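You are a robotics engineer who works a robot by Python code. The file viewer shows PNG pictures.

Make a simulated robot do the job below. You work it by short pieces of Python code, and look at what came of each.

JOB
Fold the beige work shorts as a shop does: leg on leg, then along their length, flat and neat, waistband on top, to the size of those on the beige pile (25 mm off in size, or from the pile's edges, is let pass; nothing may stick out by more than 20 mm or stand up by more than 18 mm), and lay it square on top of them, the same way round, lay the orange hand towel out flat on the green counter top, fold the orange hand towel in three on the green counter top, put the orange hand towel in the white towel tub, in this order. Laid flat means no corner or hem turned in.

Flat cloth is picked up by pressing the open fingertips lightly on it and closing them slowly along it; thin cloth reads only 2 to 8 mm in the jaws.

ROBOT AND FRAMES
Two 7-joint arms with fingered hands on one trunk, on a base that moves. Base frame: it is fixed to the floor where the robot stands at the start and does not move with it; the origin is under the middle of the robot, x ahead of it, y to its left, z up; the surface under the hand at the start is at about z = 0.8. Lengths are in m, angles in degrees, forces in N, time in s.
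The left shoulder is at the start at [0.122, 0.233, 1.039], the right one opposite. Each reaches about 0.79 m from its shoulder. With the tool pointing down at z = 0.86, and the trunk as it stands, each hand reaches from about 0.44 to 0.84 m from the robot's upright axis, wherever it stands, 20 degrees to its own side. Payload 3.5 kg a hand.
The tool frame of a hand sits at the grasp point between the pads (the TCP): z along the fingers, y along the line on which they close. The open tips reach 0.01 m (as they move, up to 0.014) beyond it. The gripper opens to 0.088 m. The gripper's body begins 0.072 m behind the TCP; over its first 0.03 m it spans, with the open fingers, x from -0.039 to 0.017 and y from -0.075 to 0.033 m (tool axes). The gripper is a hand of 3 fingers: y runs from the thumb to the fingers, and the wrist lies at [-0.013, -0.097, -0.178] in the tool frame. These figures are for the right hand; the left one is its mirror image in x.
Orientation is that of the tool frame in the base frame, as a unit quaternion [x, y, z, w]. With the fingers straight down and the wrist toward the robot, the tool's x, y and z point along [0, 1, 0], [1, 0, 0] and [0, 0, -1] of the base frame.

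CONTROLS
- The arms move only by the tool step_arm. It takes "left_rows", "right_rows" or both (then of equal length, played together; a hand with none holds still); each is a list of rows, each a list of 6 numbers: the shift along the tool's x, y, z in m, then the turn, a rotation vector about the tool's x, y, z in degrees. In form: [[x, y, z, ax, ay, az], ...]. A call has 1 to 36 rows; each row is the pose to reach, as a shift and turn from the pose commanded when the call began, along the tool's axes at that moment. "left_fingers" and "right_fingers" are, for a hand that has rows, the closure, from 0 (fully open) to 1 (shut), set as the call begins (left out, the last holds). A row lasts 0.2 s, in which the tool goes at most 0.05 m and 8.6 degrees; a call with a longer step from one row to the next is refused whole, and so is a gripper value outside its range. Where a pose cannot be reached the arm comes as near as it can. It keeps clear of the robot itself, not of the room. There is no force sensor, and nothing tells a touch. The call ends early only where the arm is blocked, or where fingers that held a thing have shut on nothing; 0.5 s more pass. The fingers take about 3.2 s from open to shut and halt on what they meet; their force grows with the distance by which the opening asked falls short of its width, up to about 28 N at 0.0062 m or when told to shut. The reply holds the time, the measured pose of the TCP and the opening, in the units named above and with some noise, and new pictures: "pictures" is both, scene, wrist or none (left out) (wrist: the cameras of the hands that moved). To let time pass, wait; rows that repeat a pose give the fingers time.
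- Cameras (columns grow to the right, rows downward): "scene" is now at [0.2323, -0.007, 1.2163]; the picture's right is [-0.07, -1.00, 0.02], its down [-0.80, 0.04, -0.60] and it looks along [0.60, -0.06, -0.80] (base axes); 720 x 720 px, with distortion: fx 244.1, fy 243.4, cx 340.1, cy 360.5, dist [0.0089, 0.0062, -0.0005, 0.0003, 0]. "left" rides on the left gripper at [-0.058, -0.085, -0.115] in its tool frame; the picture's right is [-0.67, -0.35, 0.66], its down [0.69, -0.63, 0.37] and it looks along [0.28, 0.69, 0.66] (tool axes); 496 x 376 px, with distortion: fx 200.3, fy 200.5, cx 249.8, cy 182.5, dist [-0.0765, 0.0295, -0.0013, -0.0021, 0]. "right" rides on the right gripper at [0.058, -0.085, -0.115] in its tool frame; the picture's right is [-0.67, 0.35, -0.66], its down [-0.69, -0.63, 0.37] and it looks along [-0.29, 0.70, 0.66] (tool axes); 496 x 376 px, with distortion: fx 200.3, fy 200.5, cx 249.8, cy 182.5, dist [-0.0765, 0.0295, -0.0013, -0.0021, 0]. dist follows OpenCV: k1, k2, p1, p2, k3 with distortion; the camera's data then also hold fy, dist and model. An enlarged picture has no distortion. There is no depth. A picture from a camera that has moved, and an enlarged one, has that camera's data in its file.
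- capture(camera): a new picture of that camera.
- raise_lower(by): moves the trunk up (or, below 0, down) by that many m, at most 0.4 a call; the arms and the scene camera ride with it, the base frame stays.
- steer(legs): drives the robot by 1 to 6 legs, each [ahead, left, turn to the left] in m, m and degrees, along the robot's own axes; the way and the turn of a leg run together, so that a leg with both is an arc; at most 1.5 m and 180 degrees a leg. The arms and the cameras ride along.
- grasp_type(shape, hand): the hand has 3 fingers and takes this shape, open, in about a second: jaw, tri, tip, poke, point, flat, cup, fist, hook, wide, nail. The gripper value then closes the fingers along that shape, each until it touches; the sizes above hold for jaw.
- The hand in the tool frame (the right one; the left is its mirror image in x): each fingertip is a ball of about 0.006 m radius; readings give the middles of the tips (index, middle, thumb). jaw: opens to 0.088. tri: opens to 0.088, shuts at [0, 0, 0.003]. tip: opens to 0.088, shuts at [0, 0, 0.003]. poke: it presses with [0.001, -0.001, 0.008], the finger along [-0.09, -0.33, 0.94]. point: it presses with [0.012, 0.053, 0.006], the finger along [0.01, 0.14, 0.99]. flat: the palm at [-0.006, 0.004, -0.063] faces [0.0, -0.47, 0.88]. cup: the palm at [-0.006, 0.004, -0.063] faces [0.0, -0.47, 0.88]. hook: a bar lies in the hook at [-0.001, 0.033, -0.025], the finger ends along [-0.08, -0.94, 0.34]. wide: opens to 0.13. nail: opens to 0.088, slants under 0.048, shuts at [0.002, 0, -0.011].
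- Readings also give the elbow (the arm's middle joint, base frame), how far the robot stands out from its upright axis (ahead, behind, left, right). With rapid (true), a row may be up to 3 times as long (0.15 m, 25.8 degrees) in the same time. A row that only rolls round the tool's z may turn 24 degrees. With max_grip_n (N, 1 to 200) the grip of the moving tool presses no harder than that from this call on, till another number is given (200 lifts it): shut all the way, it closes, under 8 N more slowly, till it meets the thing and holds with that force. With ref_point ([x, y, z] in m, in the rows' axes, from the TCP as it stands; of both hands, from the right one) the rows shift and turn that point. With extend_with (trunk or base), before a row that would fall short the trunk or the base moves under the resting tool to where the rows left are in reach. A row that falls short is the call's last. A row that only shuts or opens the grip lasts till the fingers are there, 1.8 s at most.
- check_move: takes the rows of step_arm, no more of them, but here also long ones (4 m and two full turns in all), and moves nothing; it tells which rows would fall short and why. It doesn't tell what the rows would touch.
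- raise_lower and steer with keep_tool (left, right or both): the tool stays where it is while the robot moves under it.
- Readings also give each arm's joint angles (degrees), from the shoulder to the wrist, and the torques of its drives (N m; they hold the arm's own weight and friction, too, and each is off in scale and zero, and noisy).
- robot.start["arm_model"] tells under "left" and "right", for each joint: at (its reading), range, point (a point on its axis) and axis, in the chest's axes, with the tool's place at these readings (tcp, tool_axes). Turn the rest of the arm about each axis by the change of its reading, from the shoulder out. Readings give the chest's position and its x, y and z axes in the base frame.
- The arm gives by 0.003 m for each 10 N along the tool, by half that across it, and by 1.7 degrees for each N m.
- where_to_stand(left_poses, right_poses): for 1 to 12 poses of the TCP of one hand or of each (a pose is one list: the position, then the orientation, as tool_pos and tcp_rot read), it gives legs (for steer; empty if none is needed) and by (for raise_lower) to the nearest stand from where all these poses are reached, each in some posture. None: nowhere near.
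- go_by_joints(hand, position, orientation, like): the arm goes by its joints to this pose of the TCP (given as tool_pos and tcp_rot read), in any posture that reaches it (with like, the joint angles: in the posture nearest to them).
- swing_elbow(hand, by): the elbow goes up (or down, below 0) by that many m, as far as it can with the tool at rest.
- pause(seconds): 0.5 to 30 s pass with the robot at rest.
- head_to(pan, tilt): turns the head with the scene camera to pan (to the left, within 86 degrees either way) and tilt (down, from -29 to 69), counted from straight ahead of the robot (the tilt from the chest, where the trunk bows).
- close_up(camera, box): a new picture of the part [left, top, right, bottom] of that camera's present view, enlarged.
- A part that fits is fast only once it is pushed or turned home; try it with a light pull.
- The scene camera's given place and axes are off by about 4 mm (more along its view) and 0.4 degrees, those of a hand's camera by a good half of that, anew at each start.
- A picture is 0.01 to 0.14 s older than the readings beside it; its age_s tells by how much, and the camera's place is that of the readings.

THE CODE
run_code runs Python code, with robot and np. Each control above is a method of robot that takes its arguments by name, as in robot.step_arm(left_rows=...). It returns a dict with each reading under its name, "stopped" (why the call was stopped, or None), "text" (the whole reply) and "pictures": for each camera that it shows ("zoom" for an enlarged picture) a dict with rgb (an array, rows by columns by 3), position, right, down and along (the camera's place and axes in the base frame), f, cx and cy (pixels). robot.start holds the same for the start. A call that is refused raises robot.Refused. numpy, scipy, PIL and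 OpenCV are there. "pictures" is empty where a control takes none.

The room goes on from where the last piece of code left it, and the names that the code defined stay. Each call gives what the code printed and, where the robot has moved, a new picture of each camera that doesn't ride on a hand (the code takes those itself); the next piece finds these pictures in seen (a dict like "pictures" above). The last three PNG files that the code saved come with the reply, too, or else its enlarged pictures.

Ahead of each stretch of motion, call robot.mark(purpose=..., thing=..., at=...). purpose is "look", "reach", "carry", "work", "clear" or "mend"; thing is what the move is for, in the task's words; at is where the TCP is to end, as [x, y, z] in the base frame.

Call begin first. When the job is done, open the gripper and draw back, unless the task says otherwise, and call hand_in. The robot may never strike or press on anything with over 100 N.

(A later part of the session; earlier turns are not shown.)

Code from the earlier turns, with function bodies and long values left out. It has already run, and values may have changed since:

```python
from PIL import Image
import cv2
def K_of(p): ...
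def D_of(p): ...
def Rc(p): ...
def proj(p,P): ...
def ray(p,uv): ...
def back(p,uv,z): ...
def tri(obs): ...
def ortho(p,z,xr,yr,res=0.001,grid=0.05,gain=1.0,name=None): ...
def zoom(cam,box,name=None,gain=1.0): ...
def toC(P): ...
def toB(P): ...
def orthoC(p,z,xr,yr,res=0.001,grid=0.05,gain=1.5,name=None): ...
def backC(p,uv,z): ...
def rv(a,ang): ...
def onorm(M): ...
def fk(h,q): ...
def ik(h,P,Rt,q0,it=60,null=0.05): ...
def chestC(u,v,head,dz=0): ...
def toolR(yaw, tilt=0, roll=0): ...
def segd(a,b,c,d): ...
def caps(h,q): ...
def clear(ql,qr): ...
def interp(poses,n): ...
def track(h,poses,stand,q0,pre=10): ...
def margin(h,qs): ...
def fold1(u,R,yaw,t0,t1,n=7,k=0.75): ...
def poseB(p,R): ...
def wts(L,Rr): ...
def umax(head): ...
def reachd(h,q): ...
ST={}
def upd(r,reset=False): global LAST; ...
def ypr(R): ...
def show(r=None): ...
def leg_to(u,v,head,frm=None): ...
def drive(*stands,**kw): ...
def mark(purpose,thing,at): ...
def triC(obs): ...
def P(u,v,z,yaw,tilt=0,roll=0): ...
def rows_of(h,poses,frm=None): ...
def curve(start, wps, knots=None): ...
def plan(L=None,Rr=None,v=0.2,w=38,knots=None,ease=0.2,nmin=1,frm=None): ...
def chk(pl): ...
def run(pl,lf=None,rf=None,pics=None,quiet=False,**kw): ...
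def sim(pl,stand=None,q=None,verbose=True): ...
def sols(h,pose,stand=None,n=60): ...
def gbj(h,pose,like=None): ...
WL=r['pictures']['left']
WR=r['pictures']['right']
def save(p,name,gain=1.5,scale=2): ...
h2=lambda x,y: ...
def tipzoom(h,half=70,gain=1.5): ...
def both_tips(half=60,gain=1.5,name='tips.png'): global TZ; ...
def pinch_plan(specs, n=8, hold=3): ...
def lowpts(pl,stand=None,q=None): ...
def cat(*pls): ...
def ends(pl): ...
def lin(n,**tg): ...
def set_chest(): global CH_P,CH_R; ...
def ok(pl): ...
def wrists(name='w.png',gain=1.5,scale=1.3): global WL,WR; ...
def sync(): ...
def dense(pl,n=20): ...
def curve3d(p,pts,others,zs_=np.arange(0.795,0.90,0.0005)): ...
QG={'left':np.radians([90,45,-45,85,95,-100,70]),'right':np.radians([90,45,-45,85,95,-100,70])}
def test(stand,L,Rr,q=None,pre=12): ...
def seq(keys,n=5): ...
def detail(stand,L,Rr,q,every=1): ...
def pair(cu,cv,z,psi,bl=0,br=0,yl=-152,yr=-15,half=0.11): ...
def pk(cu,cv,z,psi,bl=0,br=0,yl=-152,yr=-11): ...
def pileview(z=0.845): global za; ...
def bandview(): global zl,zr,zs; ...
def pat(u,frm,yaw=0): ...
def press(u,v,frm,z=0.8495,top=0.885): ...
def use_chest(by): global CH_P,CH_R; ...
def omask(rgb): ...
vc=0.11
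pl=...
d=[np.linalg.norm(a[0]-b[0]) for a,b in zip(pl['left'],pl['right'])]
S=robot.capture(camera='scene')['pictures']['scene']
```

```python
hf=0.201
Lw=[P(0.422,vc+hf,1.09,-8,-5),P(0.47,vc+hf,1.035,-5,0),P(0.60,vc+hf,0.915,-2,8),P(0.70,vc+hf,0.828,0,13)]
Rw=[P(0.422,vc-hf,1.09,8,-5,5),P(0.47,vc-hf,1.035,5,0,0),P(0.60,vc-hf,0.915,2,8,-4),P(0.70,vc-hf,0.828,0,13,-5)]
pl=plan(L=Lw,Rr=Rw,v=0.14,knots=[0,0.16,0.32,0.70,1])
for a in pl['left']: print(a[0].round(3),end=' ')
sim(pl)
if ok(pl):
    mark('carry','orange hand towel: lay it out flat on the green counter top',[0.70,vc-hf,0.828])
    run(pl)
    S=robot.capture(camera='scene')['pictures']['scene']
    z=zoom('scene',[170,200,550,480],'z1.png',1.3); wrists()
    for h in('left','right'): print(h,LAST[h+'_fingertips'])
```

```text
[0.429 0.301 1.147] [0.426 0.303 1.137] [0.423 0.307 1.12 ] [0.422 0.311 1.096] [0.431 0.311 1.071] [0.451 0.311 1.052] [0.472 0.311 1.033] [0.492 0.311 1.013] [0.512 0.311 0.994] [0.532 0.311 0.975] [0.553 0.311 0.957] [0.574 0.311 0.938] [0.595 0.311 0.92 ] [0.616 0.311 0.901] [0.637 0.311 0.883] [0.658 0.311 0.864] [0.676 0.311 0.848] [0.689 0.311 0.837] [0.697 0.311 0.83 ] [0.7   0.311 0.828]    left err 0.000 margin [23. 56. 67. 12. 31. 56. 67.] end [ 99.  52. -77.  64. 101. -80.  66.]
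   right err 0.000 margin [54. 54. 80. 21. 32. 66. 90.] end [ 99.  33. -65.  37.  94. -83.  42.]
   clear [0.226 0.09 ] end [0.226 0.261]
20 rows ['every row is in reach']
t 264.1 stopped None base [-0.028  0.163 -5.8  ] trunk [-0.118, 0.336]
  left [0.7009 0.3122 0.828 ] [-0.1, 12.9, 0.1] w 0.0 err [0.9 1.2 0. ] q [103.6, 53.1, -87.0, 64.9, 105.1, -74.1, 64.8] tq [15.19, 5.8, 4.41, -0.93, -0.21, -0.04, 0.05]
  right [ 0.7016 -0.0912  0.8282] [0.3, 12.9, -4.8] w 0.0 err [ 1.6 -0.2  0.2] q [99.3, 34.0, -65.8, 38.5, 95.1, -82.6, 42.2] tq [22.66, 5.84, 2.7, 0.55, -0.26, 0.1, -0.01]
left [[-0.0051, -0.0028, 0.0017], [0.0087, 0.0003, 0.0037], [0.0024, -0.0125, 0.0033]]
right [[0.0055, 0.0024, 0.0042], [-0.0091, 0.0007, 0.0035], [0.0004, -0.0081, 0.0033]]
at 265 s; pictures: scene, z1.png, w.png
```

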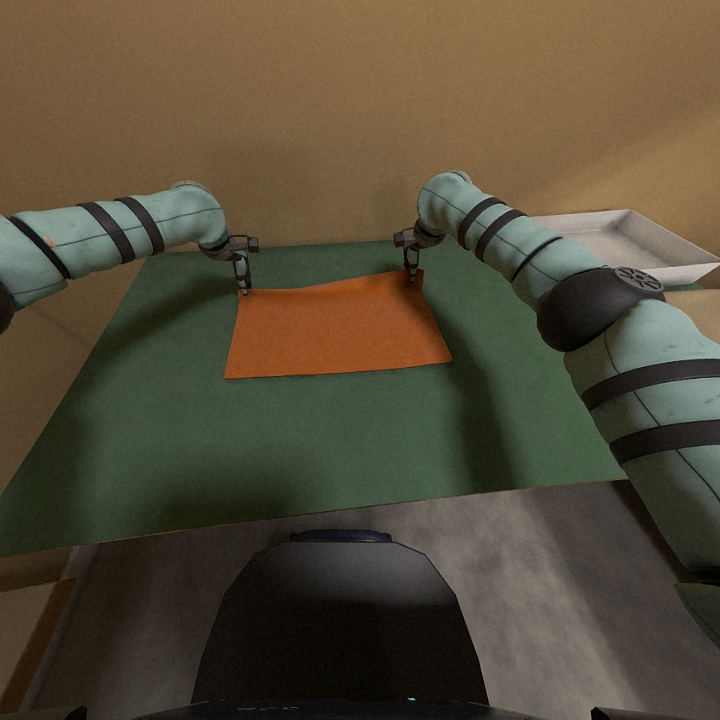

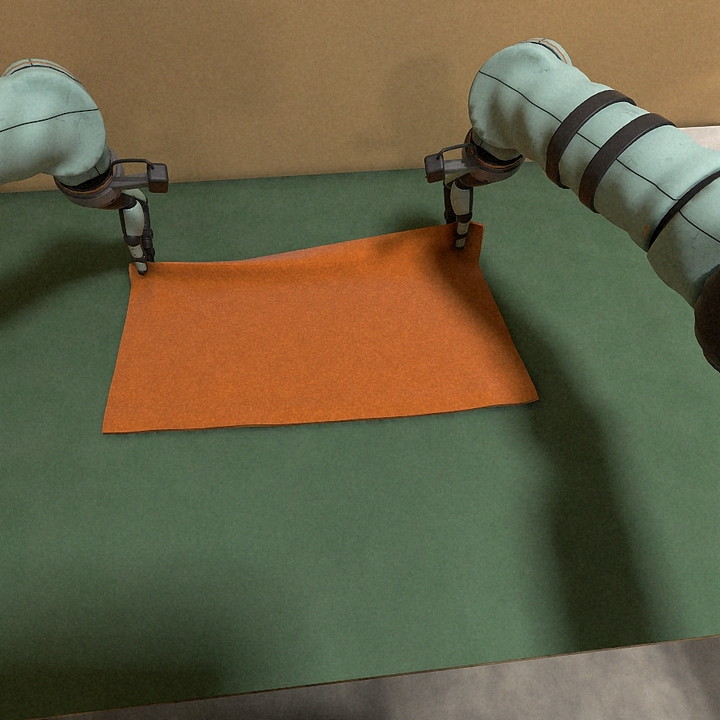

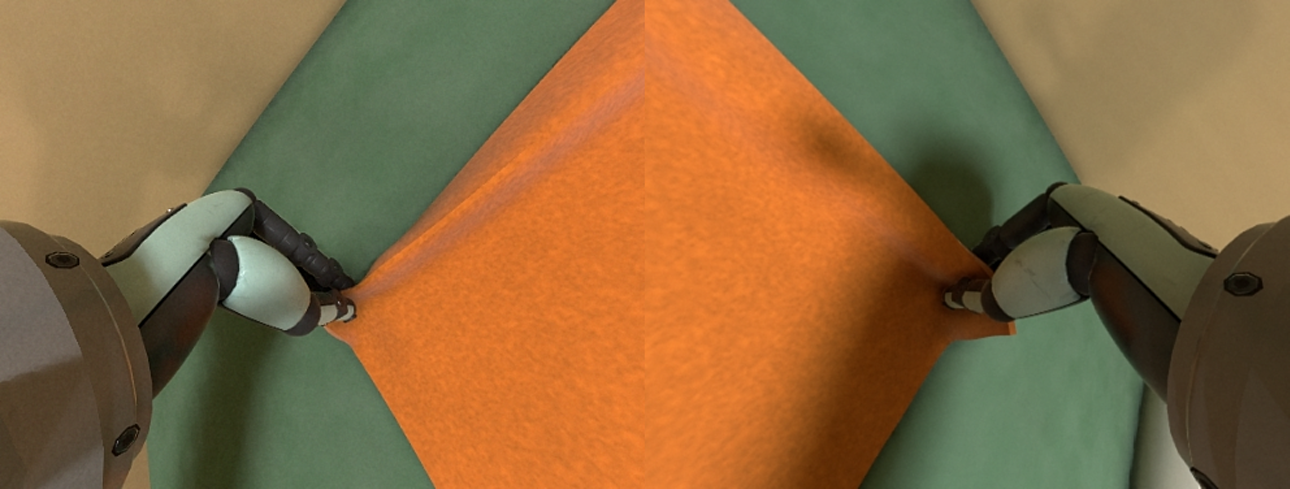

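```python
hold=lin(6,left=P(0.705,vc+hf,0.826,0,13),right=P(0.705,vc-hf,0.826,0,13,-5))
up=plan(L=[P(0.713,vc+hf,0.85,0,10),P(0.70,vc+hf,0.91,0,0)],Rr=[P(0.713,vc-hf,0.85,0,10,-3),P(0.70,vc-hf,0.91,0,0,0)],frm=ends(hold),v=0.12)
pl=cat(hold,up)
if ok(pl):
    mark('clear','orange hand towel',[0.70,vc-hf,0.91])
    run(pl,lf=0.3,rf=0.3)
    S=robot.capture(camera='scene')['pictures']['scene']
    z=zoom('scene',[190,200,490,440],'z1.png',1.3); wrists()
    orthoC(z,0.803,(0.38,0.80),(-0.2,0.42),res=0.0007,name='o.png')
```

```text
11 rows ['every row is in reach']
t 267.9 stopped None base [-0.028  0.163 -5.8  ] trunk [-0.118, 0.336]
  left [0.7004 0.3114 0.9097] [-0.1, 0.2, -0.0] w 0.0619 err [ 0.4  0.4 -0.3] q [112.0, 62.1, -89.3, 80.2, 95.4, -71.3, 75.6] tq [13.69, 3.13, 5.61, -1.83, -0.08, -0.01, -0.03]
  right [ 0.701  -0.0908  0.9096] [0.1, -0.1, -0.1] w 0.0591 err [ 1.   0.2 -0.4] q [100.1, 47.9, -63.5, 62.2, 90.7, -78.1, 54.4] tq [21.11, 5.42, 4.6, 0.73, -0.1, 0.4, -0.02]
at 268 s; pictures: scene, z1.png, w.png, o.png
```

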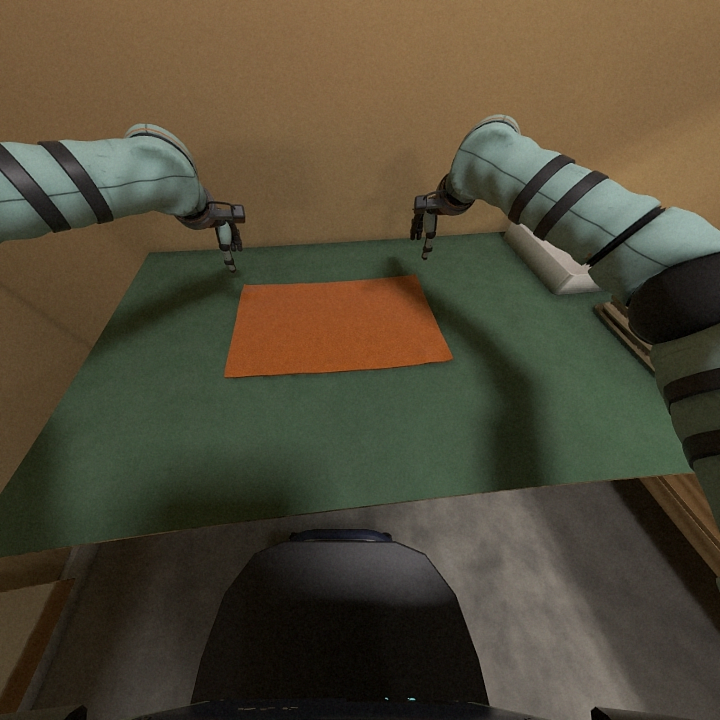

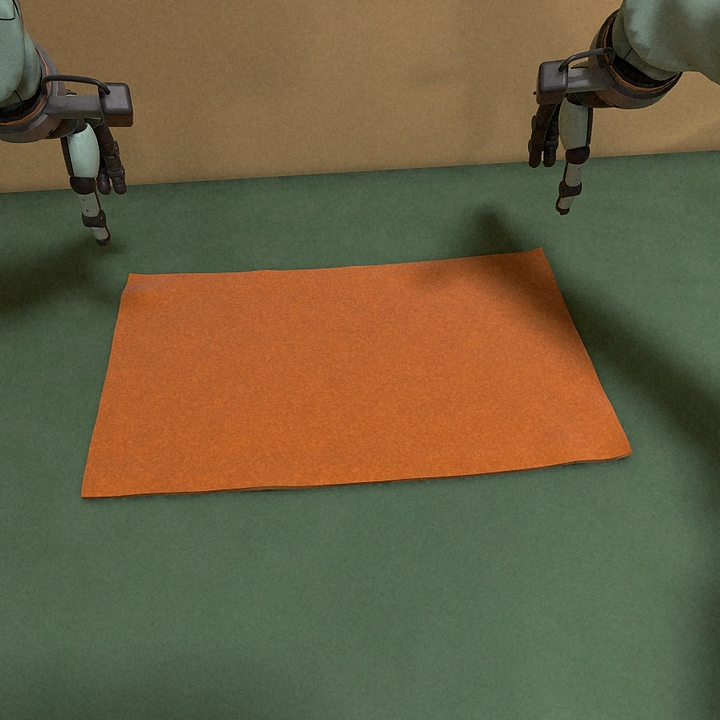

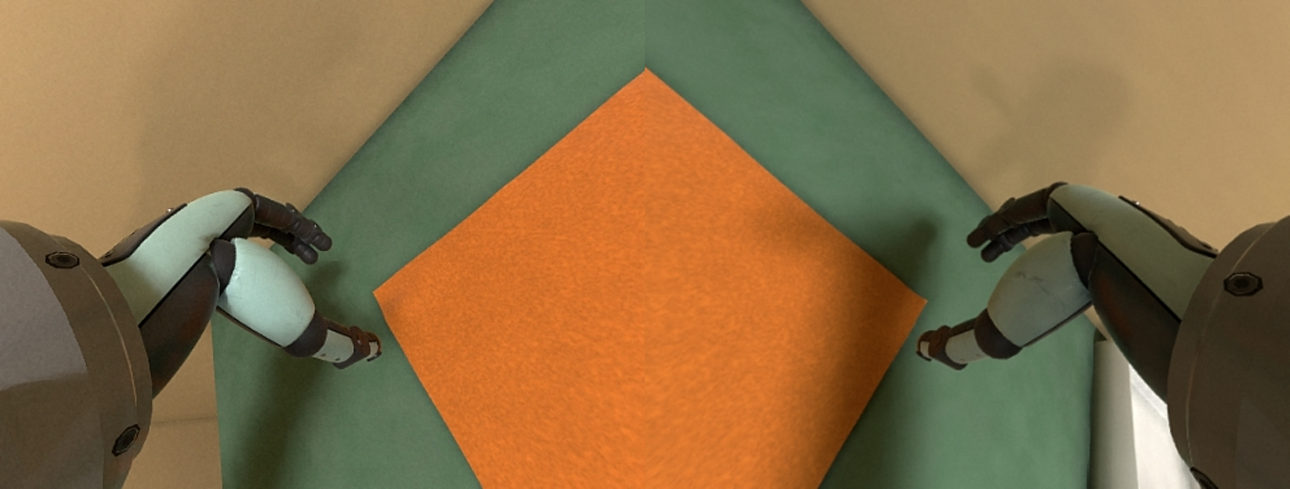

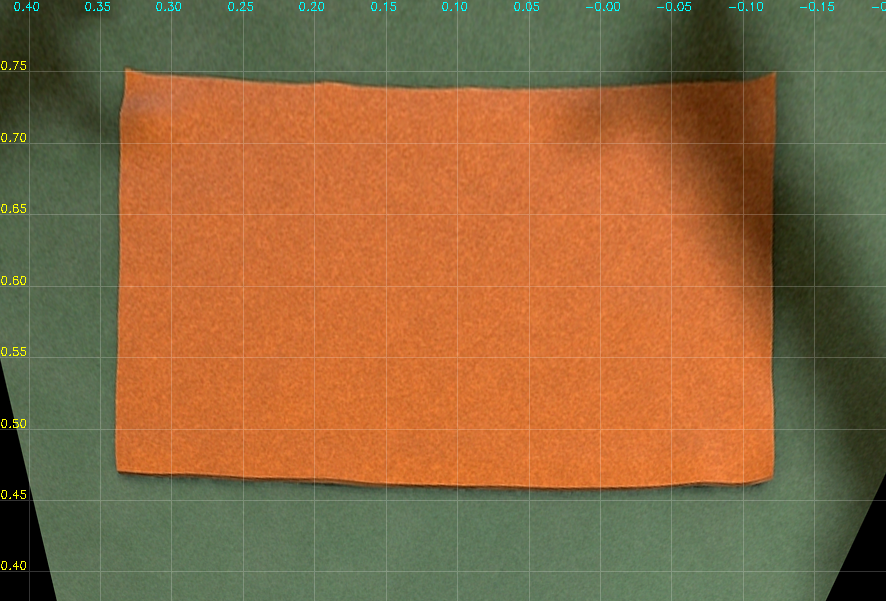

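```python
a=zoom('scene',[225,265,285,315]); b=zoom('scene',[385,255,445,305]); c=zoom('scene',[205,345,265,395]); d=zoom('scene',[410,330,470,380])
ims=[cv2.resize(x['rgb'],(600,500)) for x in(a,b,c,d)]
Image.fromarray(np.clip(np.vstack([np.hstack(ims[:2]),np.hstack(ims[2:])])*1.4,0,255).astype(np.uint8)).save('z1.png')
zl=zoom('left',[250,170,382,270]); zr=zoom('right',[120,180,252,280])
Image.fromarray(np.clip(np.hstack([cv2.resize(x['rgb'],(620,470)) for x in(zl,zr)])*1.3,0,255).astype(np.uint8)).save('z2.png')
oL=orthoC(WL,0.804,(0.42,0.80),(-0.2,0.42),res=0.001); oR=orthoC(WR,0.804,(0.42,0.80),(-0.2,0.42),res=0.001)
print(type(oL))
Image.fromarray(np.hstack([np.array(oL),np.array(oR)])).save('o.png')
print(S['rgb'].shape, zl['rgb'].shape)
```

```text
<class 'numpy.ndarray'>
(720, 720, 3) (375, 496, 3)
at 268 s; pictures: z1.png, z2.png, o.png
```

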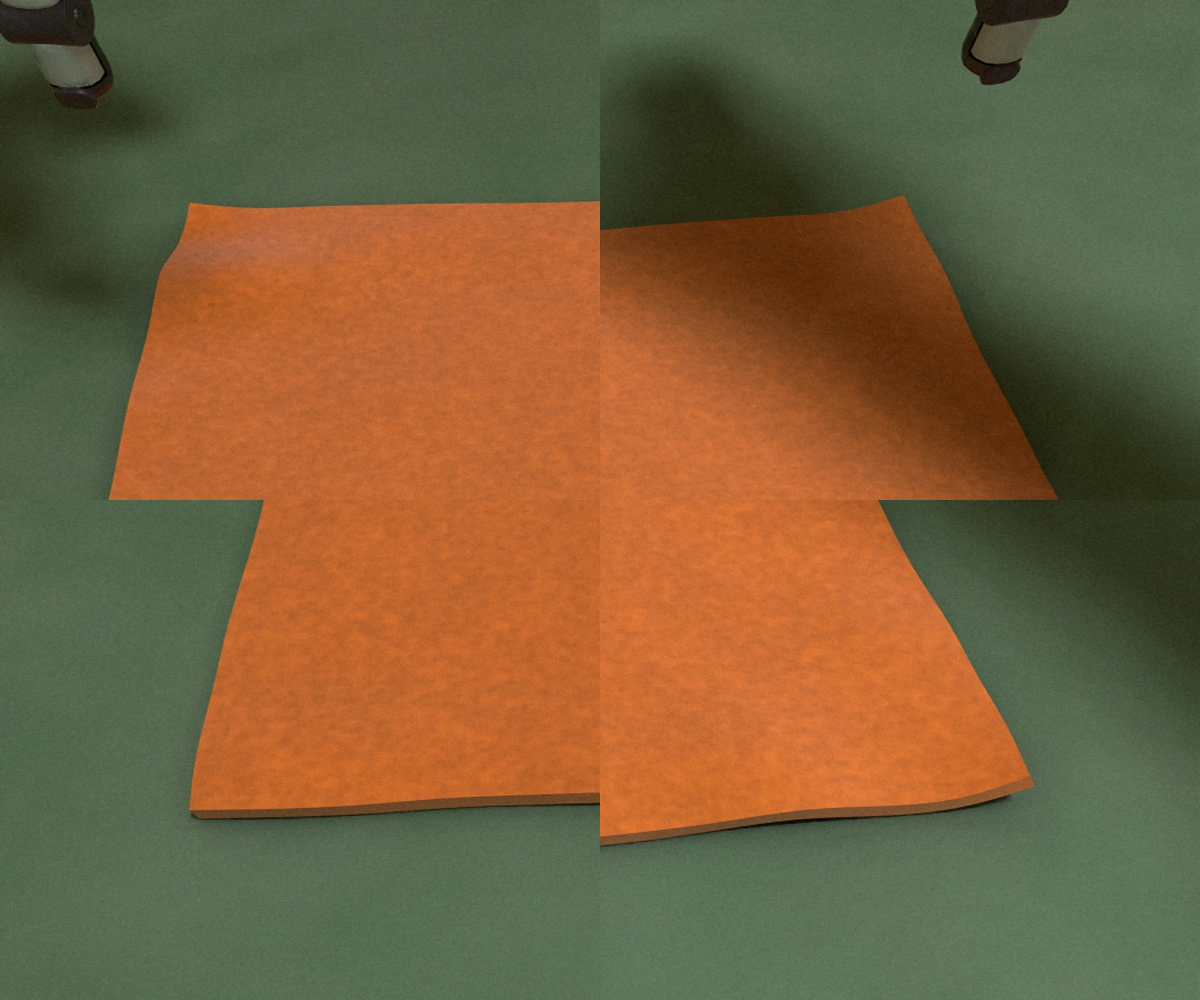

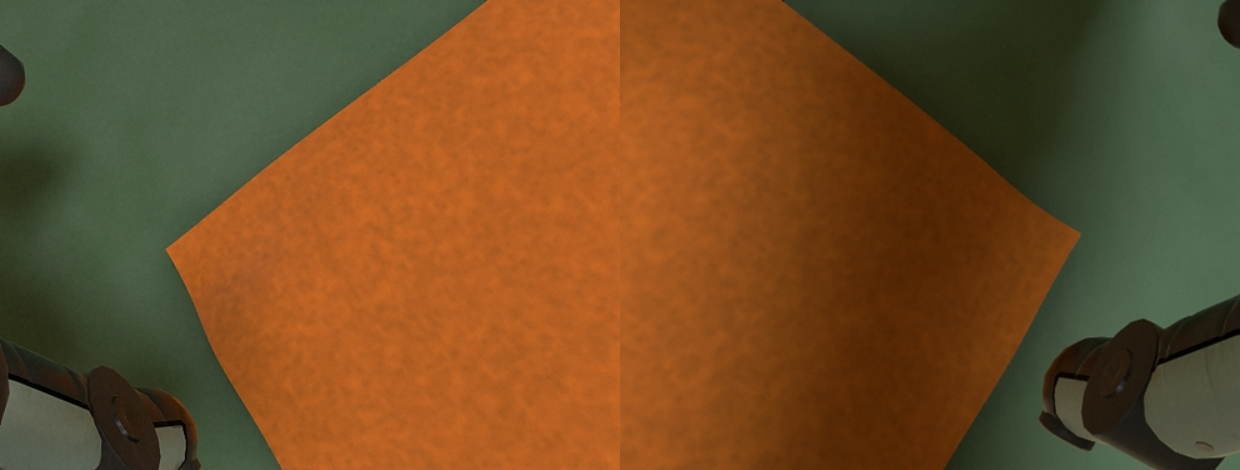

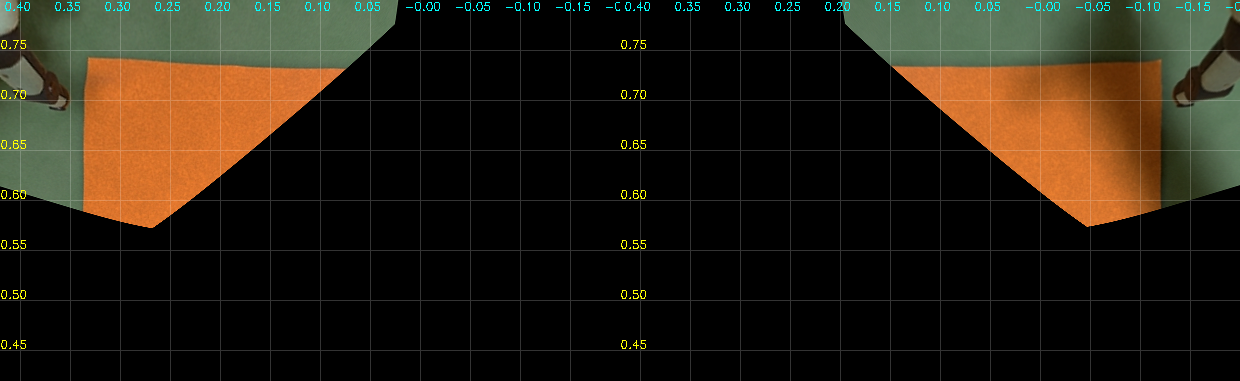

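```python
print({h:np.degrees(QG[h]).round(0) for h in QG})
print([j['range'] for j in robot.start['arm_model']['right']['joints']] if 'joints' in robot.start['arm_model']['right'] else robot.start['arm_model']['right'].keys())
un,uf=0.497,0.705
def foldposes(side,near='left'):
    # returns L,R pose lists
    if side=='L': vs=[0.312,0.29,0.19,0.10,0.06]; lead=-1
    else: vs=[-0.096,-0.07,0.035,0.135,0.18]; lead=+1
    zs=[0.81,0.85,0.90,0.83,0.85]; ts=[0,5,20,38,38]
    uL,uR=(un,uf) if near=='left' else (uf,un)
    L=[P(uL,v,z,-90,-lead*t) for v,z,t in zip(vs,zs,ts)]
    R=[P(uR,v,z,90,lead*t) for v,z,t in zip(vs,zs,ts)]
    return L,R
Q0={h:ST['q'+h] for h in('left','right')}
use_chest(0)
for near,stands in[('left',[(-0.03,0.10,0),(-0.03,0.05,10),(-0.03,-0.02,15),(-0.03,0.03,15),(-0.03,-0.08,20),(-0.03,-0.02,20),(-0.03,-0.12,25)]),('right',[(-0.028,0.163,-5.8),(-0.03,0.165,-15)])]:
    for st in stands:
        for side in'LR':
            L,R=foldposes(side,near)
            print(near,st,side,test(st,L,R,q=Q0)[0])
```

```text
{'left': array([  90.,   45.,  -45.,   85.,   95., -100.,   70.]), 'right': array([  90.,   45.,  -45.,   85.,   95., -100.,   70.])}
dict_keys(['at', 'range', 'point', 'axis', 'slides', 'tcp', 'tool_axes'])
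left (-0.03, 0.1, 0) L eL0.000 m25(j5) eR0.127 m2(j5) c0.07,0.17 elb[0.39 0.29 1.08][ 0.39 -0.16  0.97]
left (-0.03, 0.1, 0) R eL0.000 m21(j5) eR0.117 m12(j4) c0.05,0.16 elb[0.28 0.53 0.88][ 0.38 -0.04  1.08]
left (-0.03, 0.05, 10) L eL0.000 m23(j5) eR0.105 m3(j5) c0.06,0.17 elb[0.35 0.27 1.07][ 0.43 -0.14  0.98]
left (-0.03, 0.05, 10) R eL0.000 m17(j5) eR0.084 m12(j4) c0.06,0.16 elb[0.25 0.48 0.88][ 0.39 -0.    1.05]
left (-0.03, -0.02, 15) L eL0.000 m18(j5) eR0.112 m9(j4) c0.07,0.19 elb[0.33 0.25 1.06][ 0.44 -0.2   0.95]
left (-0.03, -0.02, 15) R eL0.000 m9(j5) eR0.109 m9(j5) c0.09,0.18 elb[0.23 0.42 0.89][ 0.41 -0.06  1.06]
left (-0.03, 0.03, 15) L eL0.000 m22(j5) eR0.085 m9(j5) c0.08,0.15 elb[0.33 0.25 1.06][ 0.44 -0.19  0.94]
left (-0.03, 0.03, 15) R eL0.000 m16(j5) eR0.074 m9(j4) c0.07,0.15 elb[0.24 0.45 0.88][0.41 0.   1.05]
left (-0.03, -0.08, 20) L eL0.000 m16(j5) eR0.120 m12(j5) c0.08,0.18 elb[0.31 0.23 1.05][ 0.46 -0.24  0.94]
left (-0.03, -0.08, 20) R eL0.000 m6(j5) eR0.121 m12(j5) c0.10,0.19 elb[0.22 0.35 0.9 ][ 0.42 -0.09  1.06]
left (-0.03, -0.02, 20) L eL0.000 m19(j5) eR0.085 m12(j4) c0.08,0.16 elb[0.31 0.23 1.06][ 0.45 -0.23  0.93]
left (-0.03, -0.02, 20) R eL0.000 m10(j5) eR0.080 m16(j4) c0.08,0.15 elb[0.23 0.4  0.9 ][ 0.42 -0.03  1.05]
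left (-0.03, -0.12, 25) L eL0.000 m15(j4) eR0.128 m10(j5) c0.08,0.19 elb[0.28 0.2  1.03][ 0.47 -0.27  0.94]
left (-0.03, -0.12, 25) R eL0.000 m7(j5) eR0.117 m23(j4) c0.08,0.19 elb[0.23 0.29 0.93][ 0.43 -0.1   1.06]
right (-0.028, 0.163, -5.8) L eL0.094 m10(j4) eR0.000 m24(j5) c0.06,0.18 elb[0.4  0.27 1.06][ 0.26 -0.25  0.86]
right (-0.028, 0.163, -5.8) R eL0.127 m9(j5) eR0.000 m27(j5) c0.07,0.18 elb[0.42 0.39 0.97][ 0.37 -0.04  1.05]
right (-0.03, 0.165, -15) L eL0.058 m22(j4) eR0.000 m14(j2) c0.08,0.13 elb[0.43 0.23 1.05][ 0.25 -0.22  0.86]
right (-0.03, 0.165, -15) R eL0.074 m9(j4) eR0.000 m20(j2) c0.08,0.12 elb[0.43 0.41 0.94][ 0.32 -0.    1.04]
at 268 s; pictures: none, as the robot has not moved
```

```python
def foldposes(side,near='left',un=0.50,uf=0.695,yf=90,rf=0,yn=90):
    if side=='L': vs=[0.312,0.29,0.19,0.10,0.06]; lead=-1
    else: vs=[-0.096,-0.07,0.035,0.135,0.18]; lead=+1
    zs=[0.81,0.85,0.90,0.83,0.85]; ts=[0,5,20,35,35]; rs=[0,0.5,1,1,1]
    if near=='left':
        L=[P(un,v,z,-yn,-lead*t) for v,z,t in zip(vs,zs,ts)]
        R=[P(uf,v,z,yf,lead*t,rf*k) for v,z,t,k in zip(vs,zs,ts,rs)]
    else:
        L=[P(uf,v,z,-yf,-lead*t,-rf*k) for v,z,t,k in zip(vs,zs,ts,rs)]
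        R=[P(un,v,z,yn,lead*t) for v,z,t in zip(vs,zs,ts)]
    return L,R
print(toolR(90,0,20)[:,2], toolR(-90,0,20)[:,2])
for by in(0,-0.08):
    use_chest(by); print('by',by)
    for near,st in[('right',(-0.028,0.163,-5.8)),('right',(-0.028,0.163,-15)),('right',(-0.028,0.163,-25)),('left',(-0.028,0.12,15)),('left',(-0.028,0.08,25))]:
        for yf in(90,70):
            for side in'LR':
                L,R=foldposes(side,near,yf=yf,rf=-12)
                print(near,st,yf,side,test(st,L,R,q=Q0)[0])
```

```text
[-0.342   0.     -0.9397] [ 0.342   0.     -0.9397]
by 0
right (-0.028, 0.163, -5.8) 90 L eL0.061 m14(j4) eR0.000 m26(j5) c0.06,0.17 elb[0.4  0.26 1.05][ 0.27 -0.25  0.87]
right (-0.028, 0.163, -5.8) 90 R eL0.107 m3(j5) eR0.000 m27(j5) c0.07,0.16 elb[0.4  0.46 0.96][ 0.37 -0.05  1.04]
right (-0.028, 0.163, -5.8) 70 L eL0.069 m22(j4) eR0.000 m26(j5) c0.05,0.17 elb[0.4  0.26 1.05][ 0.27 -0.25  0.87]
right (-0.028, 0.163, -5.8) 70 R eL0.087 m13(j5) eR0.000 m27(j5) c0.03,0.16 elb[0.38 0.52 0.96][ 0.37 -0.05  1.04]
right (-0.028, 0.163, -15) 90 L eL0.017 m21(j4) eR0.000 m13(j2) c0.07,0.13 elb[0.43 0.22 1.05][ 0.25 -0.22  0.87]
right (-0.028, 0.163, -15) 90 R eL0.062 m10(j5) eR0.000 m22(j2) c0.08,0.13 elb[0.41 0.49 0.94][ 0.33 -0.01  1.04]
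right (-0.028, 0.163, -15) 70 L eL0.034 m5(j4) eR0.000 m13(j2) c0.05,0.13 elb[0.44 0.25 1.06][ 0.25 -0.22  0.87]
right (-0.028, 0.163, -15) 70 R eL0.038 m9(j4) eR0.000 m22(j2) c0.03,0.13 elb[0.39 0.53 0.95][ 0.33 -0.01  1.04]
right (-0.028, 0.163, -25) 90 L eL0.000 m12(j5) eR0.032 m3(j5) c0.08,0.06 elb[0.48 0.25 1.04][ 0.25 -0.23  0.94]
right (-0.028, 0.163, -25) 90 R eL0.023 m11(j5) eR0.019 m8(j2) c0.08,0.06 elb[0.42 0.5  0.94][0.27 0.01 1.07]
right (-0.028, 0.163, -25) 70 L eL0.000 m20(j5) eR0.032 m3(j5) c0.06,0.06 elb[0.47 0.23 1.05][ 0.25 -0.23  0.94]
right (-0.028, 0.163, -25) 70 R eL0.000 m19(j4) eR0.019 m8(j2) c0.03,0.06 elb[0.4  0.53 0.96][0.27 0.01 1.07]
left (-0.028, 0.12, 15) 90 L eL0.000 m8(j2) eR0.033 m9(j4) c0.08,0.07 elb[0.29 0.22 1.05][ 0.4  -0.21  0.92]
left (-0.028, 0.12, 15) 90 R eL0.034 m2(j5) eR0.000 m24(j4) c0.07,0.07 elb[0.28 0.53 0.94][0.44 0.04 1.03]
left (-0.028, 0.12, 15) 70 L eL0.000 m8(j2) eR0.006 m11(j4) c0.03,0.07 elb[0.29 0.22 1.05][ 0.37 -0.25  0.9 ]
left (-0.028, 0.12, 15) 70 R eL0.034 m2(j5) eR0.006 m9(j4) c0.06,0.07 elb[0.28 0.53 0.94][0.42 0.07 1.04]
left (-0.028, 0.08, 25) 90 L eL0.023 m4(j2) eR0.012 m19(j4) c0.08,0.05 elb[0.26 0.21 1.06][ 0.41 -0.24  0.91]
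left (-0.028, 0.08, 25) 90 R eL0.045 m2(j5) eR0.000 m20(j5) c0.08,0.05 elb[0.25 0.47 0.94][ 0.48 -0.01  1.02]
left (-0.028, 0.08, 25) 70 L eL0.023 m4(j2) eR0.000 m36(j4) c0.03,0.05 elb[0.26 0.21 1.06][ 0.39 -0.29  0.94]
left (-0.028, 0.08, 25) 70 R eL0.045 m2(j5) eR0.000 m27(j5) c0.06,0.05 elb[0.25 0.47 0.94][0.47 0.01 1.03]
by -0.08
right (-0.028, 0.163, -5.8) 90 L eL0.023 m9(j4) eR0.000 m26(j5) c0.07,0.09 elb[0.41 0.21 0.99][ 0.32 -0.27  0.79]
right (-0.028, 0.163, -5.8) 90 R eL0.064 m8(j5) eR0.000 m15(j5) c0.08,0.12 elb[0.43 0.52 0.9 ][ 0.41 -0.06  1.01]
right (-0.028, 0.163, -5.8) 70 L eL0.036 m23(j4) eR0.000 m26(j5) c0.05,0.11 elb[0.43 0.24 1.  ][ 0.32 -0.27  0.79]
right (-0.028, 0.163, -5.8) 70 R eL0.039 m15(j4) eR0.000 m15(j5) c0.03,0.11 elb[0.42 0.55 0.91][ 0.41 -0.06  1.01]
right (-0.028, 0.163, -15) 90 L eL0.000 m13(j5) eR0.000 m22(j2) c0.08,0.11 elb[0.48 0.24 0.99][ 0.31 -0.25  0.79]
right (-0.028, 0.163, -15) 90 R eL0.030 m7(j5) eR0.000 m17(j5) c0.08,0.08 elb[0.44 0.53 0.91][ 0.37 -0.04  1.01]
right (-0.028, 0.163, -15) 70 L eL0.000 m24(j5) eR0.000 m22(j2) c0.06,0.11 elb[0.46 0.21 0.99][ 0.31 -0.25  0.79]
right (-0.028, 0.163, -15) 70 R eL0.000 m16(j4) eR0.000 m17(j5) c0.03,0.08 elb[0.42 0.55 0.9 ][ 0.37 -0.04  1.01]
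right (-0.028, 0.163, -25) 90 L eL0.000 m3(j5) eR0.000 m2(j2) c0.08,0.01 elb[0.52 0.28 0.99][ 0.28 -0.26  0.84]
right (-0.028, 0.163, -25) 90 R eL0.000 m14(j5) eR0.001 m2(j2) c0.08,-0.02 elb[0.44 0.52 0.87][0.28 0.05 1.  ]
right (-0.028, 0.163, -25) 70 L eL0.000 m14(j5) eR0.000 m2(j2) c0.06,0.01 elb[0.52 0.26 1.  ][ 0.28 -0.26  0.84]
right (-0.028, 0.163, -25) 70 R eL0.000 m17(j5) eR0.001 m2(j2) c0.03,-0.02 elb[0.41 0.54 0.97][0.28 0.05 1.  ]
left (-0.028, 0.12, 15) 90 L eL0.000 m16(j5) eR0.000 m28(j5) c0.08,0.04 elb[0.34 0.27 1.01][ 0.43 -0.22  0.81]
left (-0.028, 0.12, 15) 90 R eL0.000 m6(j2) eR0.000 m13(j5) c0.06,0.03 elb[0.32 0.53 0.8 ][ 0.49 -0.01  0.97]
left (-0.028, 0.12, 15) 70 L eL0.000 m16(j5) eR0.000 m43(j4) c0.03,0.04 elb[0.34 0.27 1.01][ 0.4  -0.28  0.86]
left (-0.028, 0.12, 15) 70 R eL0.000 m6(j2) eR0.000 m23(j5) c0.06,0.03 elb[0.32 0.53 0.8 ][0.49 0.01 0.98]
left (-0.028, 0.08, 25) 90 L eL0.003 m2(j2) eR0.000 m25(j5) c0.08,-0.02 elb[0.28 0.2  1.  ][ 0.44 -0.25  0.83]
left (-0.028, 0.08, 25) 90 R eL0.019 m4(j5) eR0.000 m6(j5) c0.08,0.00 elb[0.28 0.52 0.88][ 0.53 -0.03  0.96]
left (-0.028, 0.08, 25) 70 L eL0.003 m2(j2) eR0.000 m36(j4) c0.03,-0.02 elb[0.28 0.2  1.  ][ 0.41 -0.3   0.92]
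left (-0.028, 0.08, 25) 70 R eL0.019 m4(j5) eR0.000 m11(j5) c0.06,0.00 elb[0.28 0.52 0.88][ 0.52 -0.02  0.97]
at 268 s; pictures: none, as the robot has not moved
```

```python
def foldposes(side,un=0.515,uf=0.685,yf=75,rf=-12,yn=90,tf=28,tn=35):
    if side=='L': vs=[0.312,0.29,0.19,0.10,0.06]
    else: vs=[-0.096,-0.07,0.035,0.135,0.18]
    zs=[0.81,0.85,0.90,0.83,0.85]; ts=[0,0.15,0.55,1,1]; rs=[0,0.5,1,1,1]
    if side=='L':
        L=[P(un,v,z,-yn,tn*t) for v,z,t in zip(vs,zs,ts)]
        R=[P(uf,v,z,yf,-tf*t,rf*k) for v,z,t,k in zip(vs,zs,ts,rs)]
    else:
        L=[P(uf,v,z,-yf,-tf*t,-rf*k) for v,z,t,k in zip(vs,zs,ts,rs)]
        R=[P(un,v,z,yn,tn*t) for v,z,t in zip(vs,zs,ts)]
    return L,R
for by in(0,-0.04):
    use_chest(by); print('by',by)
    for side,st in[('L',(-0.028,0.163,5)),('L',(-0.028,0.163,10)),('L',(-0.028,0.163,15)),('L',(-0.028,0.13,15)),('L',(-0.028,0.13,20)),('R',(-0.028,0.05,-10)),('R',(-0.028,0.0,-10)),('R',(-0.028,0.05,-15)),('R',(-0.028,0.0,-15))]:
        for yf in(85,72):
            L,R=foldposes(side,yf=yf,rf=-5)
            print(side,st,yf,test(st,L,R,q=Q0)[0])
print(LAST['text'])
```

```text
by 0
L (-0.028, 0.163, 5) 85 eL0.000 m18(j2) eR0.039 m12(j4) c0.05,0.11 elb[0.34 0.25 1.05][ 0.39 -0.17  0.95]
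L (-0.028, 0.163, 5) 72 eL0.000 m18(j2) eR0.024 m9(j4) c0.02,0.11 elb[0.34 0.25 1.05][ 0.36 -0.21  0.93]
L (-0.028, 0.163, 10) 85 eL0.015 m11(j2) eR0.020 m16(j4) c0.05,0.08 elb[0.31 0.25 1.06][ 0.39 -0.18  0.93]
L (-0.028, 0.163, 10) 72 eL0.015 m11(j2) eR0.003 m9(j4) c0.02,0.08 elb[0.31 0.25 1.06][ 0.37 -0.2   0.9 ]
L (-0.028, 0.163, 15) 85 eL0.035 m6(j5) eR0.001 m9(j4) c0.06,0.06 elb[0.29 0.26 1.06][ 0.39 -0.17  0.9 ]
L (-0.028, 0.163, 15) 72 eL0.035 m6(j5) eR0.000 m37(j5) c0.03,0.06 elb[0.29 0.26 1.06][ 0.37 -0.21  0.92]
L (-0.028, 0.13, 15) 85 eL0.021 m13(j2) eR0.013 m12(j4) c0.06,0.08 elb[0.3  0.25 1.07][ 0.4  -0.2   0.91]
L (-0.028, 0.13, 15) 72 eL0.021 m13(j2) eR0.000 m22(j4) c0.02,0.08 elb[0.3  0.25 1.07][ 0.38 -0.23  0.91]
L (-0.028, 0.13, 20) 85 eL0.045 m3(j5) eR0.000 m26(j4) c0.06,0.06 elb[0.28 0.26 1.08][ 0.4  -0.2   0.91]
L (-0.028, 0.13, 20) 72 eL0.045 m3(j5) eR0.000 m38(j5) c0.03,0.06 elb[0.28 0.26 1.08][ 0.38 -0.24  0.93]
R (-0.028, 0.05, -10) 85 eL0.019 m13(j4) eR0.026 m3(j2) c0.06,0.05 elb[0.39 0.4  0.94][ 0.29 -0.01  1.05]
R (-0.028, 0.05, -10) 72 eL0.002 m9(j4) eR0.026 m3(j2) c0.03,0.05 elb[0.36 0.43 0.92][ 0.29 -0.01  1.05]
R (-0.028, 0.0, -10) 85 eL0.002 m9(j4) eR0.063 m6(j5) c0.06,0.06 elb[0.38 0.36 0.93][ 0.3  -0.07  1.07]
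R (-0.028, 0.0, -10) 72 eL0.000 m23(j5) eR0.063 m6(j5) c0.03,0.06 elb[0.35 0.4  0.94][ 0.3  -0.07  1.07]
R (-0.028, 0.05, -15) 85 eL0.000 m15(j4) eR0.058 m2(j5) c0.06,0.06 elb[0.39 0.41 0.92][ 0.29 -0.05  1.08]
R (-0.028, 0.05, -15) 72 eL0.000 m25(j5) eR0.058 m2(j5) c0.03,0.06 elb[0.36 0.45 0.95][ 0.29 -0.05  1.08]
R (-0.028, 0.0, -15) 85 eL0.000 m10(j5) eR0.105 m2(j5) c0.06,0.05 elb[0.38 0.38 0.94][ 0.28 -0.09  1.07]
R (-0.028, 0.0, -15) 72 eL0.000 m16(j5) eR0.105 m2(j5) c0.03,0.05 elb[0.35 0.41 0.95][ 0.28 -0.09  1.07]
by -0.04
L (-0.028, 0.163, 5) 85 eL0.000 m24(j5) eR0.020 m9(j4) c0.05,0.10 elb[0.37 0.27 1.04][ 0.4  -0.18  0.89]
L (-0.028, 0.163, 5) 72 eL0.000 m24(j5) eR0.003 m9(j4) c0.02,0.10 elb[0.37 0.27 1.04][ 0.38 -0.2   0.87]
L (-0.028, 0.163, 10) 85 eL0.002 m6(j2) eR0.000 m15(j4) c0.05,0.03 elb[0.31 0.22 1.02][ 0.4  -0.18  0.87]
L (-0.028, 0.163, 10) 72 eL0.002 m6(j2) eR0.000 m39(j4) c0.02,0.03 elb[0.31 0.22 1.02][ 0.38 -0.22  0.88]
L (-0.028, 0.163, 15) 85 eL0.025 m5(j5) eR0.000 m25(j5) c0.05,0.03 elb[0.3  0.25 1.03][ 0.41 -0.19  0.88]
L (-0.028, 0.163, 15) 72 eL0.025 m5(j5) eR0.000 m36(j5) c0.02,0.03 elb[0.3  0.25 1.03][ 0.38 -0.23  0.89]
L (-0.028, 0.13, 15) 85 eL0.004 m4(j2) eR0.000 m28(j4) c0.05,0.03 elb[0.29 0.21 1.02][ 0.41 -0.21  0.87]
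L (-0.028, 0.13, 15) 72 eL0.004 m4(j2) eR0.000 m41(j5) c0.02,0.03 elb[0.29 0.21 1.02][ 0.39 -0.25  0.89]
L (-0.028, 0.13, 20) 85 eL0.023 m3(j2) eR0.000 m25(j5) c0.06,0.02 elb[0.28 0.23 1.02][ 0.42 -0.22  0.88]
L (-0.028, 0.13, 20) 72 eL0.023 m3(j2) eR0.000 m36(j5) c0.03,0.02 elb[0.28 0.23 1.02][ 0.39 -0.25  0.9 ]
R (-0.028, 0.05, -10) 85 eL0.000 m18(j4) eR0.021 m12(j2) c0.05,0.06 elb[0.4  0.42 0.9 ][ 0.33 -0.03  1.02]
R (-0.028, 0.05, -10) 72 eL0.000 m28(j5) eR0.021 m12(j2) c0.02,0.06 elb[0.37 0.46 0.91][ 0.33 -0.03  1.02]
R (-0.028, 0.0, -10) 85 eL0.000 m12(j5) eR0.059 m2(j5) c0.06,0.03 elb[0.39 0.39 0.91][ 0.32 -0.08  1.06]
R (-0.028, 0.0, -10) 72 eL0.000 m20(j5) eR0.059 m2(j5) c0.03,0.03 elb[0.36 0.42 0.92][ 0.32 -0.08  1.06]
R (-0.028, 0.05, -15) 85 eL0.000 m14(j5) eR0.039 m2(j5) c0.06,0.02 elb[0.4  0.43 0.91][ 0.29 -0.03  1.03]
R (-0.028, 0.05, -15) 72 eL0.000 m21(j5) eR0.039 m2(j5) c0.03,0.02 elb[0.37 0.46 0.93][ 0.29 -0.03  1.03]
R (-0.028, 0.0, -15) 85 eL0.000 m6(j5) eR0.086 m4(j5) c0.06,0.02 elb[0.39 0.4  0.92][ 0.3  -0.11  1.08]
R (-0.028, 0.0, -15) 72 eL0.000 m11(j5) eR0.086 m4(j5) c0.03,0.02 elb[0.36 0.43 0.94][ 0.3  -0.11  1.08]
clock: 267.9
left_tool_pos: [0.7563, 0.1248, 0.9097]
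left_tcp_rot: [0.792, 0.611, -0.001, -0.001]
left_width: 0.0619
left_shape: jaw
left_fingertips: [[-0.0042, 0.0368, 0.0039], [0.0093, 0.0372, 0.0025], [0.0006, -0.0375, 0.0031]]
left_joint angles: [112.0, 62.1, -89.3, 80.2, 95.4, -71.3, 75.6]
left_joint torques: [13.69, 3.13, 5.61, -1.83, -0.08, -0.01, -0.03]
left_elbow: [0.498, 0.4, 1.111]
right_tool_pos: [0.6555, -0.2646, 0.9096]
right_tcp_rot: [0.791, 0.612, 0.0, 0.001]
right_width: 0.0591
right_shape: jaw
right_fingertips: [[0.0047, 0.0372, 0.0031], [-0.0102, 0.0375, 0.0027], [0.0001, -0.0379, 0.0024]]
right_joint angles: [100.1, 47.9, -63.5, 62.2, 90.7, -78.1, 54.4]
right_joint torques: [21.11, 5.42, 4.6, 0.73, -0.1, 0.4, -0.02]
right_elbow: [0.272, -0.296, 1.051]
left joints allow a turn about the tool's z of: [80.0, -80.0]
right joints allow a turn about the tool's z of: [60.0, -50.0]
trunk travel left (down, up): [-0.118, 0.336]
robot x, y, heading: [0.0142, 0.1648, -20.4]
stands out: [0.81, 0.26, 0.46, 0.41]
chest position: [0.0743, 0.1432, 1.0305]
chest axes: [[0.8933, -0.3369, -0.2977], [0.3528, 0.9357, -0.0001], [0.2786, -0.1049, 0.9547]]
head pan, tilt: [0.0, 38.0]
at 268 s; pictures: none, as the robot has not moved
```

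```python
def foldposes(side,un=0.505,uf=0.695,yf0=85,yf1=70,rf=18,yn0=85,yn1=85,tf=25,tn=28,rn=0):
    if side=='L': vs=[0.312,0.29,0.19,0.10,0.06]
    else: vs=[-0.096,-0.07,0.035,0.135,0.18]
    zs=[0.81,0.85,0.90,0.83,0.85]; ts=[0,0.15,0.55,1,1]
    s=1 if side=='L' else -1
    F=[P(uf,v,z,-s*(yf0+(yf1-yf0)*t),tf*t,s*rf*t) for v,z,t in zip(vs,zs,ts)]
    N=[P(un,v,z,s*(yn0+(yn1-yn0)*t),-tn*t,-s*rn*t) for v,z,t in zip(vs,zs,ts)]
    return (F,N) if side=='L' else (N,F)
use_chest(0)
for side,st in[('L',(-0.028,0.163,-5.8)),('R',(-0.028,0.05,6)),('R',(-0.028,0.05,10)),('R',(-0.028,0.08,10))]:
    for kw in[dict(),dict(rf=25),dict(rf=25,tf=20),dict(uf=0.685,rf=22,tf=25),dict(uf=0.685,rf=28,tf=30,yf1=75)]:
        L,R=foldposes(side,**kw)
        print(side,st,kw,test(st,L,R,q=Q0)[0])
```

```text
L (-0.028, 0.163, -5.8) {} eL0.026 m16(j4) eR0.000 m32(j2) c0.04,0.16 elb[0.39 0.24 1.04][ 0.27 -0.26  0.89]
L (-0.028, 0.163, -5.8) {'rf': 25} eL0.017 m23(j4) eR0.000 m32(j2) c0.03,0.17 elb[0.39 0.25 1.04][ 0.27 -0.26  0.89]
L (-0.028, 0.163, -5.8) {'rf': 25, 'tf': 20} eL0.002 m9(j4) eR0.000 m32(j2) c0.04,0.15 elb[0.38 0.22 1.04][ 0.27 -0.26  0.89]
L (-0.028, 0.163, -5.8) {'uf': 0.685, 'rf': 22, 'tf': 25} eL0.012 m14(j4) eR0.000 m32(j2) c0.03,0.15 elb[0.38 0.23 1.04][ 0.27 -0.26  0.89]
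L (-0.028, 0.163, -5.8) {'uf': 0.685, 'rf': 28, 'tf': 30, 'yf1': 75} eL0.009 m4(j4) eR0.000 m32(j2) c0.03,0.13 elb[0.36 0.2  1.04][ 0.27 -0.26  0.89]
R (-0.028, 0.05, 6) {} eL0.000 m25(j5) eR0.038 m18(j4) c0.04,0.16 elb[0.26 0.5  0.92][ 0.39 -0.02  1.04]
R (-0.028, 0.05, 6) {'rf': 25} eL0.000 m25(j5) eR0.035 m9(j4) c0.03,0.15 elb[0.26 0.5  0.92][ 0.4  -0.05  1.05]
R (-0.028, 0.05, 6) {'rf': 25, 'tf': 20} eL0.000 m25(j5) eR0.014 m17(j4) c0.04,0.15 elb[0.26 0.5  0.92][ 0.38 -0.02  1.04]
R (-0.028, 0.05, 6) {'uf': 0.685, 'rf': 22, 'tf': 25} eL0.000 m25(j5) eR0.034 m9(j4) c0.03,0.15 elb[0.26 0.5  0.92][ 0.4  -0.05  1.05]
R (-0.028, 0.05, 6) {'uf': 0.685, 'rf': 28, 'tf': 30, 'yf1': 75} eL0.000 m25(j5) eR0.021 m19(j4) c0.03,0.15 elb[0.26 0.5  0.92][ 0.38 -0.01  1.04]
R (-0.028, 0.05, 10) {} eL0.000 m27(j2) eR0.031 m9(j4) c0.04,0.17 elb[0.26 0.49 0.91][ 0.41 -0.04  1.06]
R (-0.028, 0.05, 10) {'rf': 25} eL0.000 m27(j2) eR0.011 m2(j4) c0.04,0.14 elb[0.26 0.49 0.91][0.37 0.03 1.04]
R (-0.028, 0.05, 10) {'rf': 25, 'tf': 20} eL0.000 m27(j2) eR0.000 m21(j4) c0.04,0.17 elb[0.26 0.49 0.91][ 0.4  -0.01  1.03]
R (-0.028, 0.05, 10) {'uf': 0.685, 'rf': 22, 'tf': 25} eL0.000 m27(j2) eR0.008 m5(j4) c0.04,0.14 elb[0.26 0.49 0.91][0.38 0.02 1.04]
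R (-0.028, 0.05, 10) {'uf': 0.685, 'rf': 28, 'tf': 30, 'yf1': 75} eL0.000 m27(j2) eR0.004 m9(j4) c0.03,0.14 elb[0.26 0.49 0.91][0.38 0.02 1.04]
R (-0.028, 0.08, 10) {} eL0.000 m20(j2) eR0.009 m4(j4) c0.05,0.15 elb[0.27 0.51 0.91][0.39 0.04 1.05]
R (-0.028, 0.08, 10) {'rf': 25} eL0.000 m20(j2) eR0.000 m26(j4) c0.04,0.15 elb[0.27 0.51 0.91][ 0.41 -0.    1.03]
R (-0.028, 0.08, 10) {'rf': 25, 'tf': 20} eL0.000 m20(j2) eR0.000 m34(j5) c0.04,0.15 elb[0.27 0.51 0.91][ 0.42 -0.04  1.02]
R (-0.028, 0.08, 10) {'uf': 0.685, 'rf': 22, 'tf': 25} eL0.000 m20(j2) eR0.000 m28(j4) c0.04,0.15 elb[0.27 0.51 0.91][ 0.41 -0.01  1.03]
R (-0.028, 0.08, 10) {'uf': 0.685, 'rf': 28, 'tf': 30, 'yf1': 75} eL0.000 m20(j2) eR0.000 m33(j4) c0.03,0.15 elb[0.27 0.51 0.91][ 0.41 -0.01  1.02]
at 268 s; pictures: none, as the robot has not moved
```

```python
import linecache
ks=[k for k in linecache.cache if not k.startswith('/')]
print(len(ks),ks[-30:])
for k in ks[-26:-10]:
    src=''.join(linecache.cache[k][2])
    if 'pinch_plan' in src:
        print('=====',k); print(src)
```

```text
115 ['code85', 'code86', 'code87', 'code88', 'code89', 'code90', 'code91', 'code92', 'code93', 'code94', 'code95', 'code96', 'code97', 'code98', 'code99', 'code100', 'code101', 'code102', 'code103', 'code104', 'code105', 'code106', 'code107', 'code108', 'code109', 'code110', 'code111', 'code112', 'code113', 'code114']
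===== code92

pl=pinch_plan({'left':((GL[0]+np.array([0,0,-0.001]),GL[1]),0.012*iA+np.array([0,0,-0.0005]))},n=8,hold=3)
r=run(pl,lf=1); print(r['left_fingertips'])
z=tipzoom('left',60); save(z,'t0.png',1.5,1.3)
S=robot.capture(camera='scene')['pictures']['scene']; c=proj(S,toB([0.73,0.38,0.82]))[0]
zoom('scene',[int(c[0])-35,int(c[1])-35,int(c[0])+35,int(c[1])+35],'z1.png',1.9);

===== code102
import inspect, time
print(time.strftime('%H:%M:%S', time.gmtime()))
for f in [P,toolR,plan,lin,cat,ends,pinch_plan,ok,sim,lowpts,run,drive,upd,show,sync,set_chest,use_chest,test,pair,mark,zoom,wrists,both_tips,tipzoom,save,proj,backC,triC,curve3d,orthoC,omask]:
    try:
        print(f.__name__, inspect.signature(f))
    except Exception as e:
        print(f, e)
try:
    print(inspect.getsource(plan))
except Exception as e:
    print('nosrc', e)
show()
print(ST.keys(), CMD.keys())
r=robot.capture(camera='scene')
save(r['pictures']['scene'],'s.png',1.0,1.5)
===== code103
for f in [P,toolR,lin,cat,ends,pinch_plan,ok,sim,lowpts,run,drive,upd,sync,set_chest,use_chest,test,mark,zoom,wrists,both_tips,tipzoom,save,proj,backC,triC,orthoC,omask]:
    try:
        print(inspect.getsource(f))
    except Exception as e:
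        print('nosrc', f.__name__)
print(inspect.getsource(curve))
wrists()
at 268 s; pictures: none, as the robot has not moved
```

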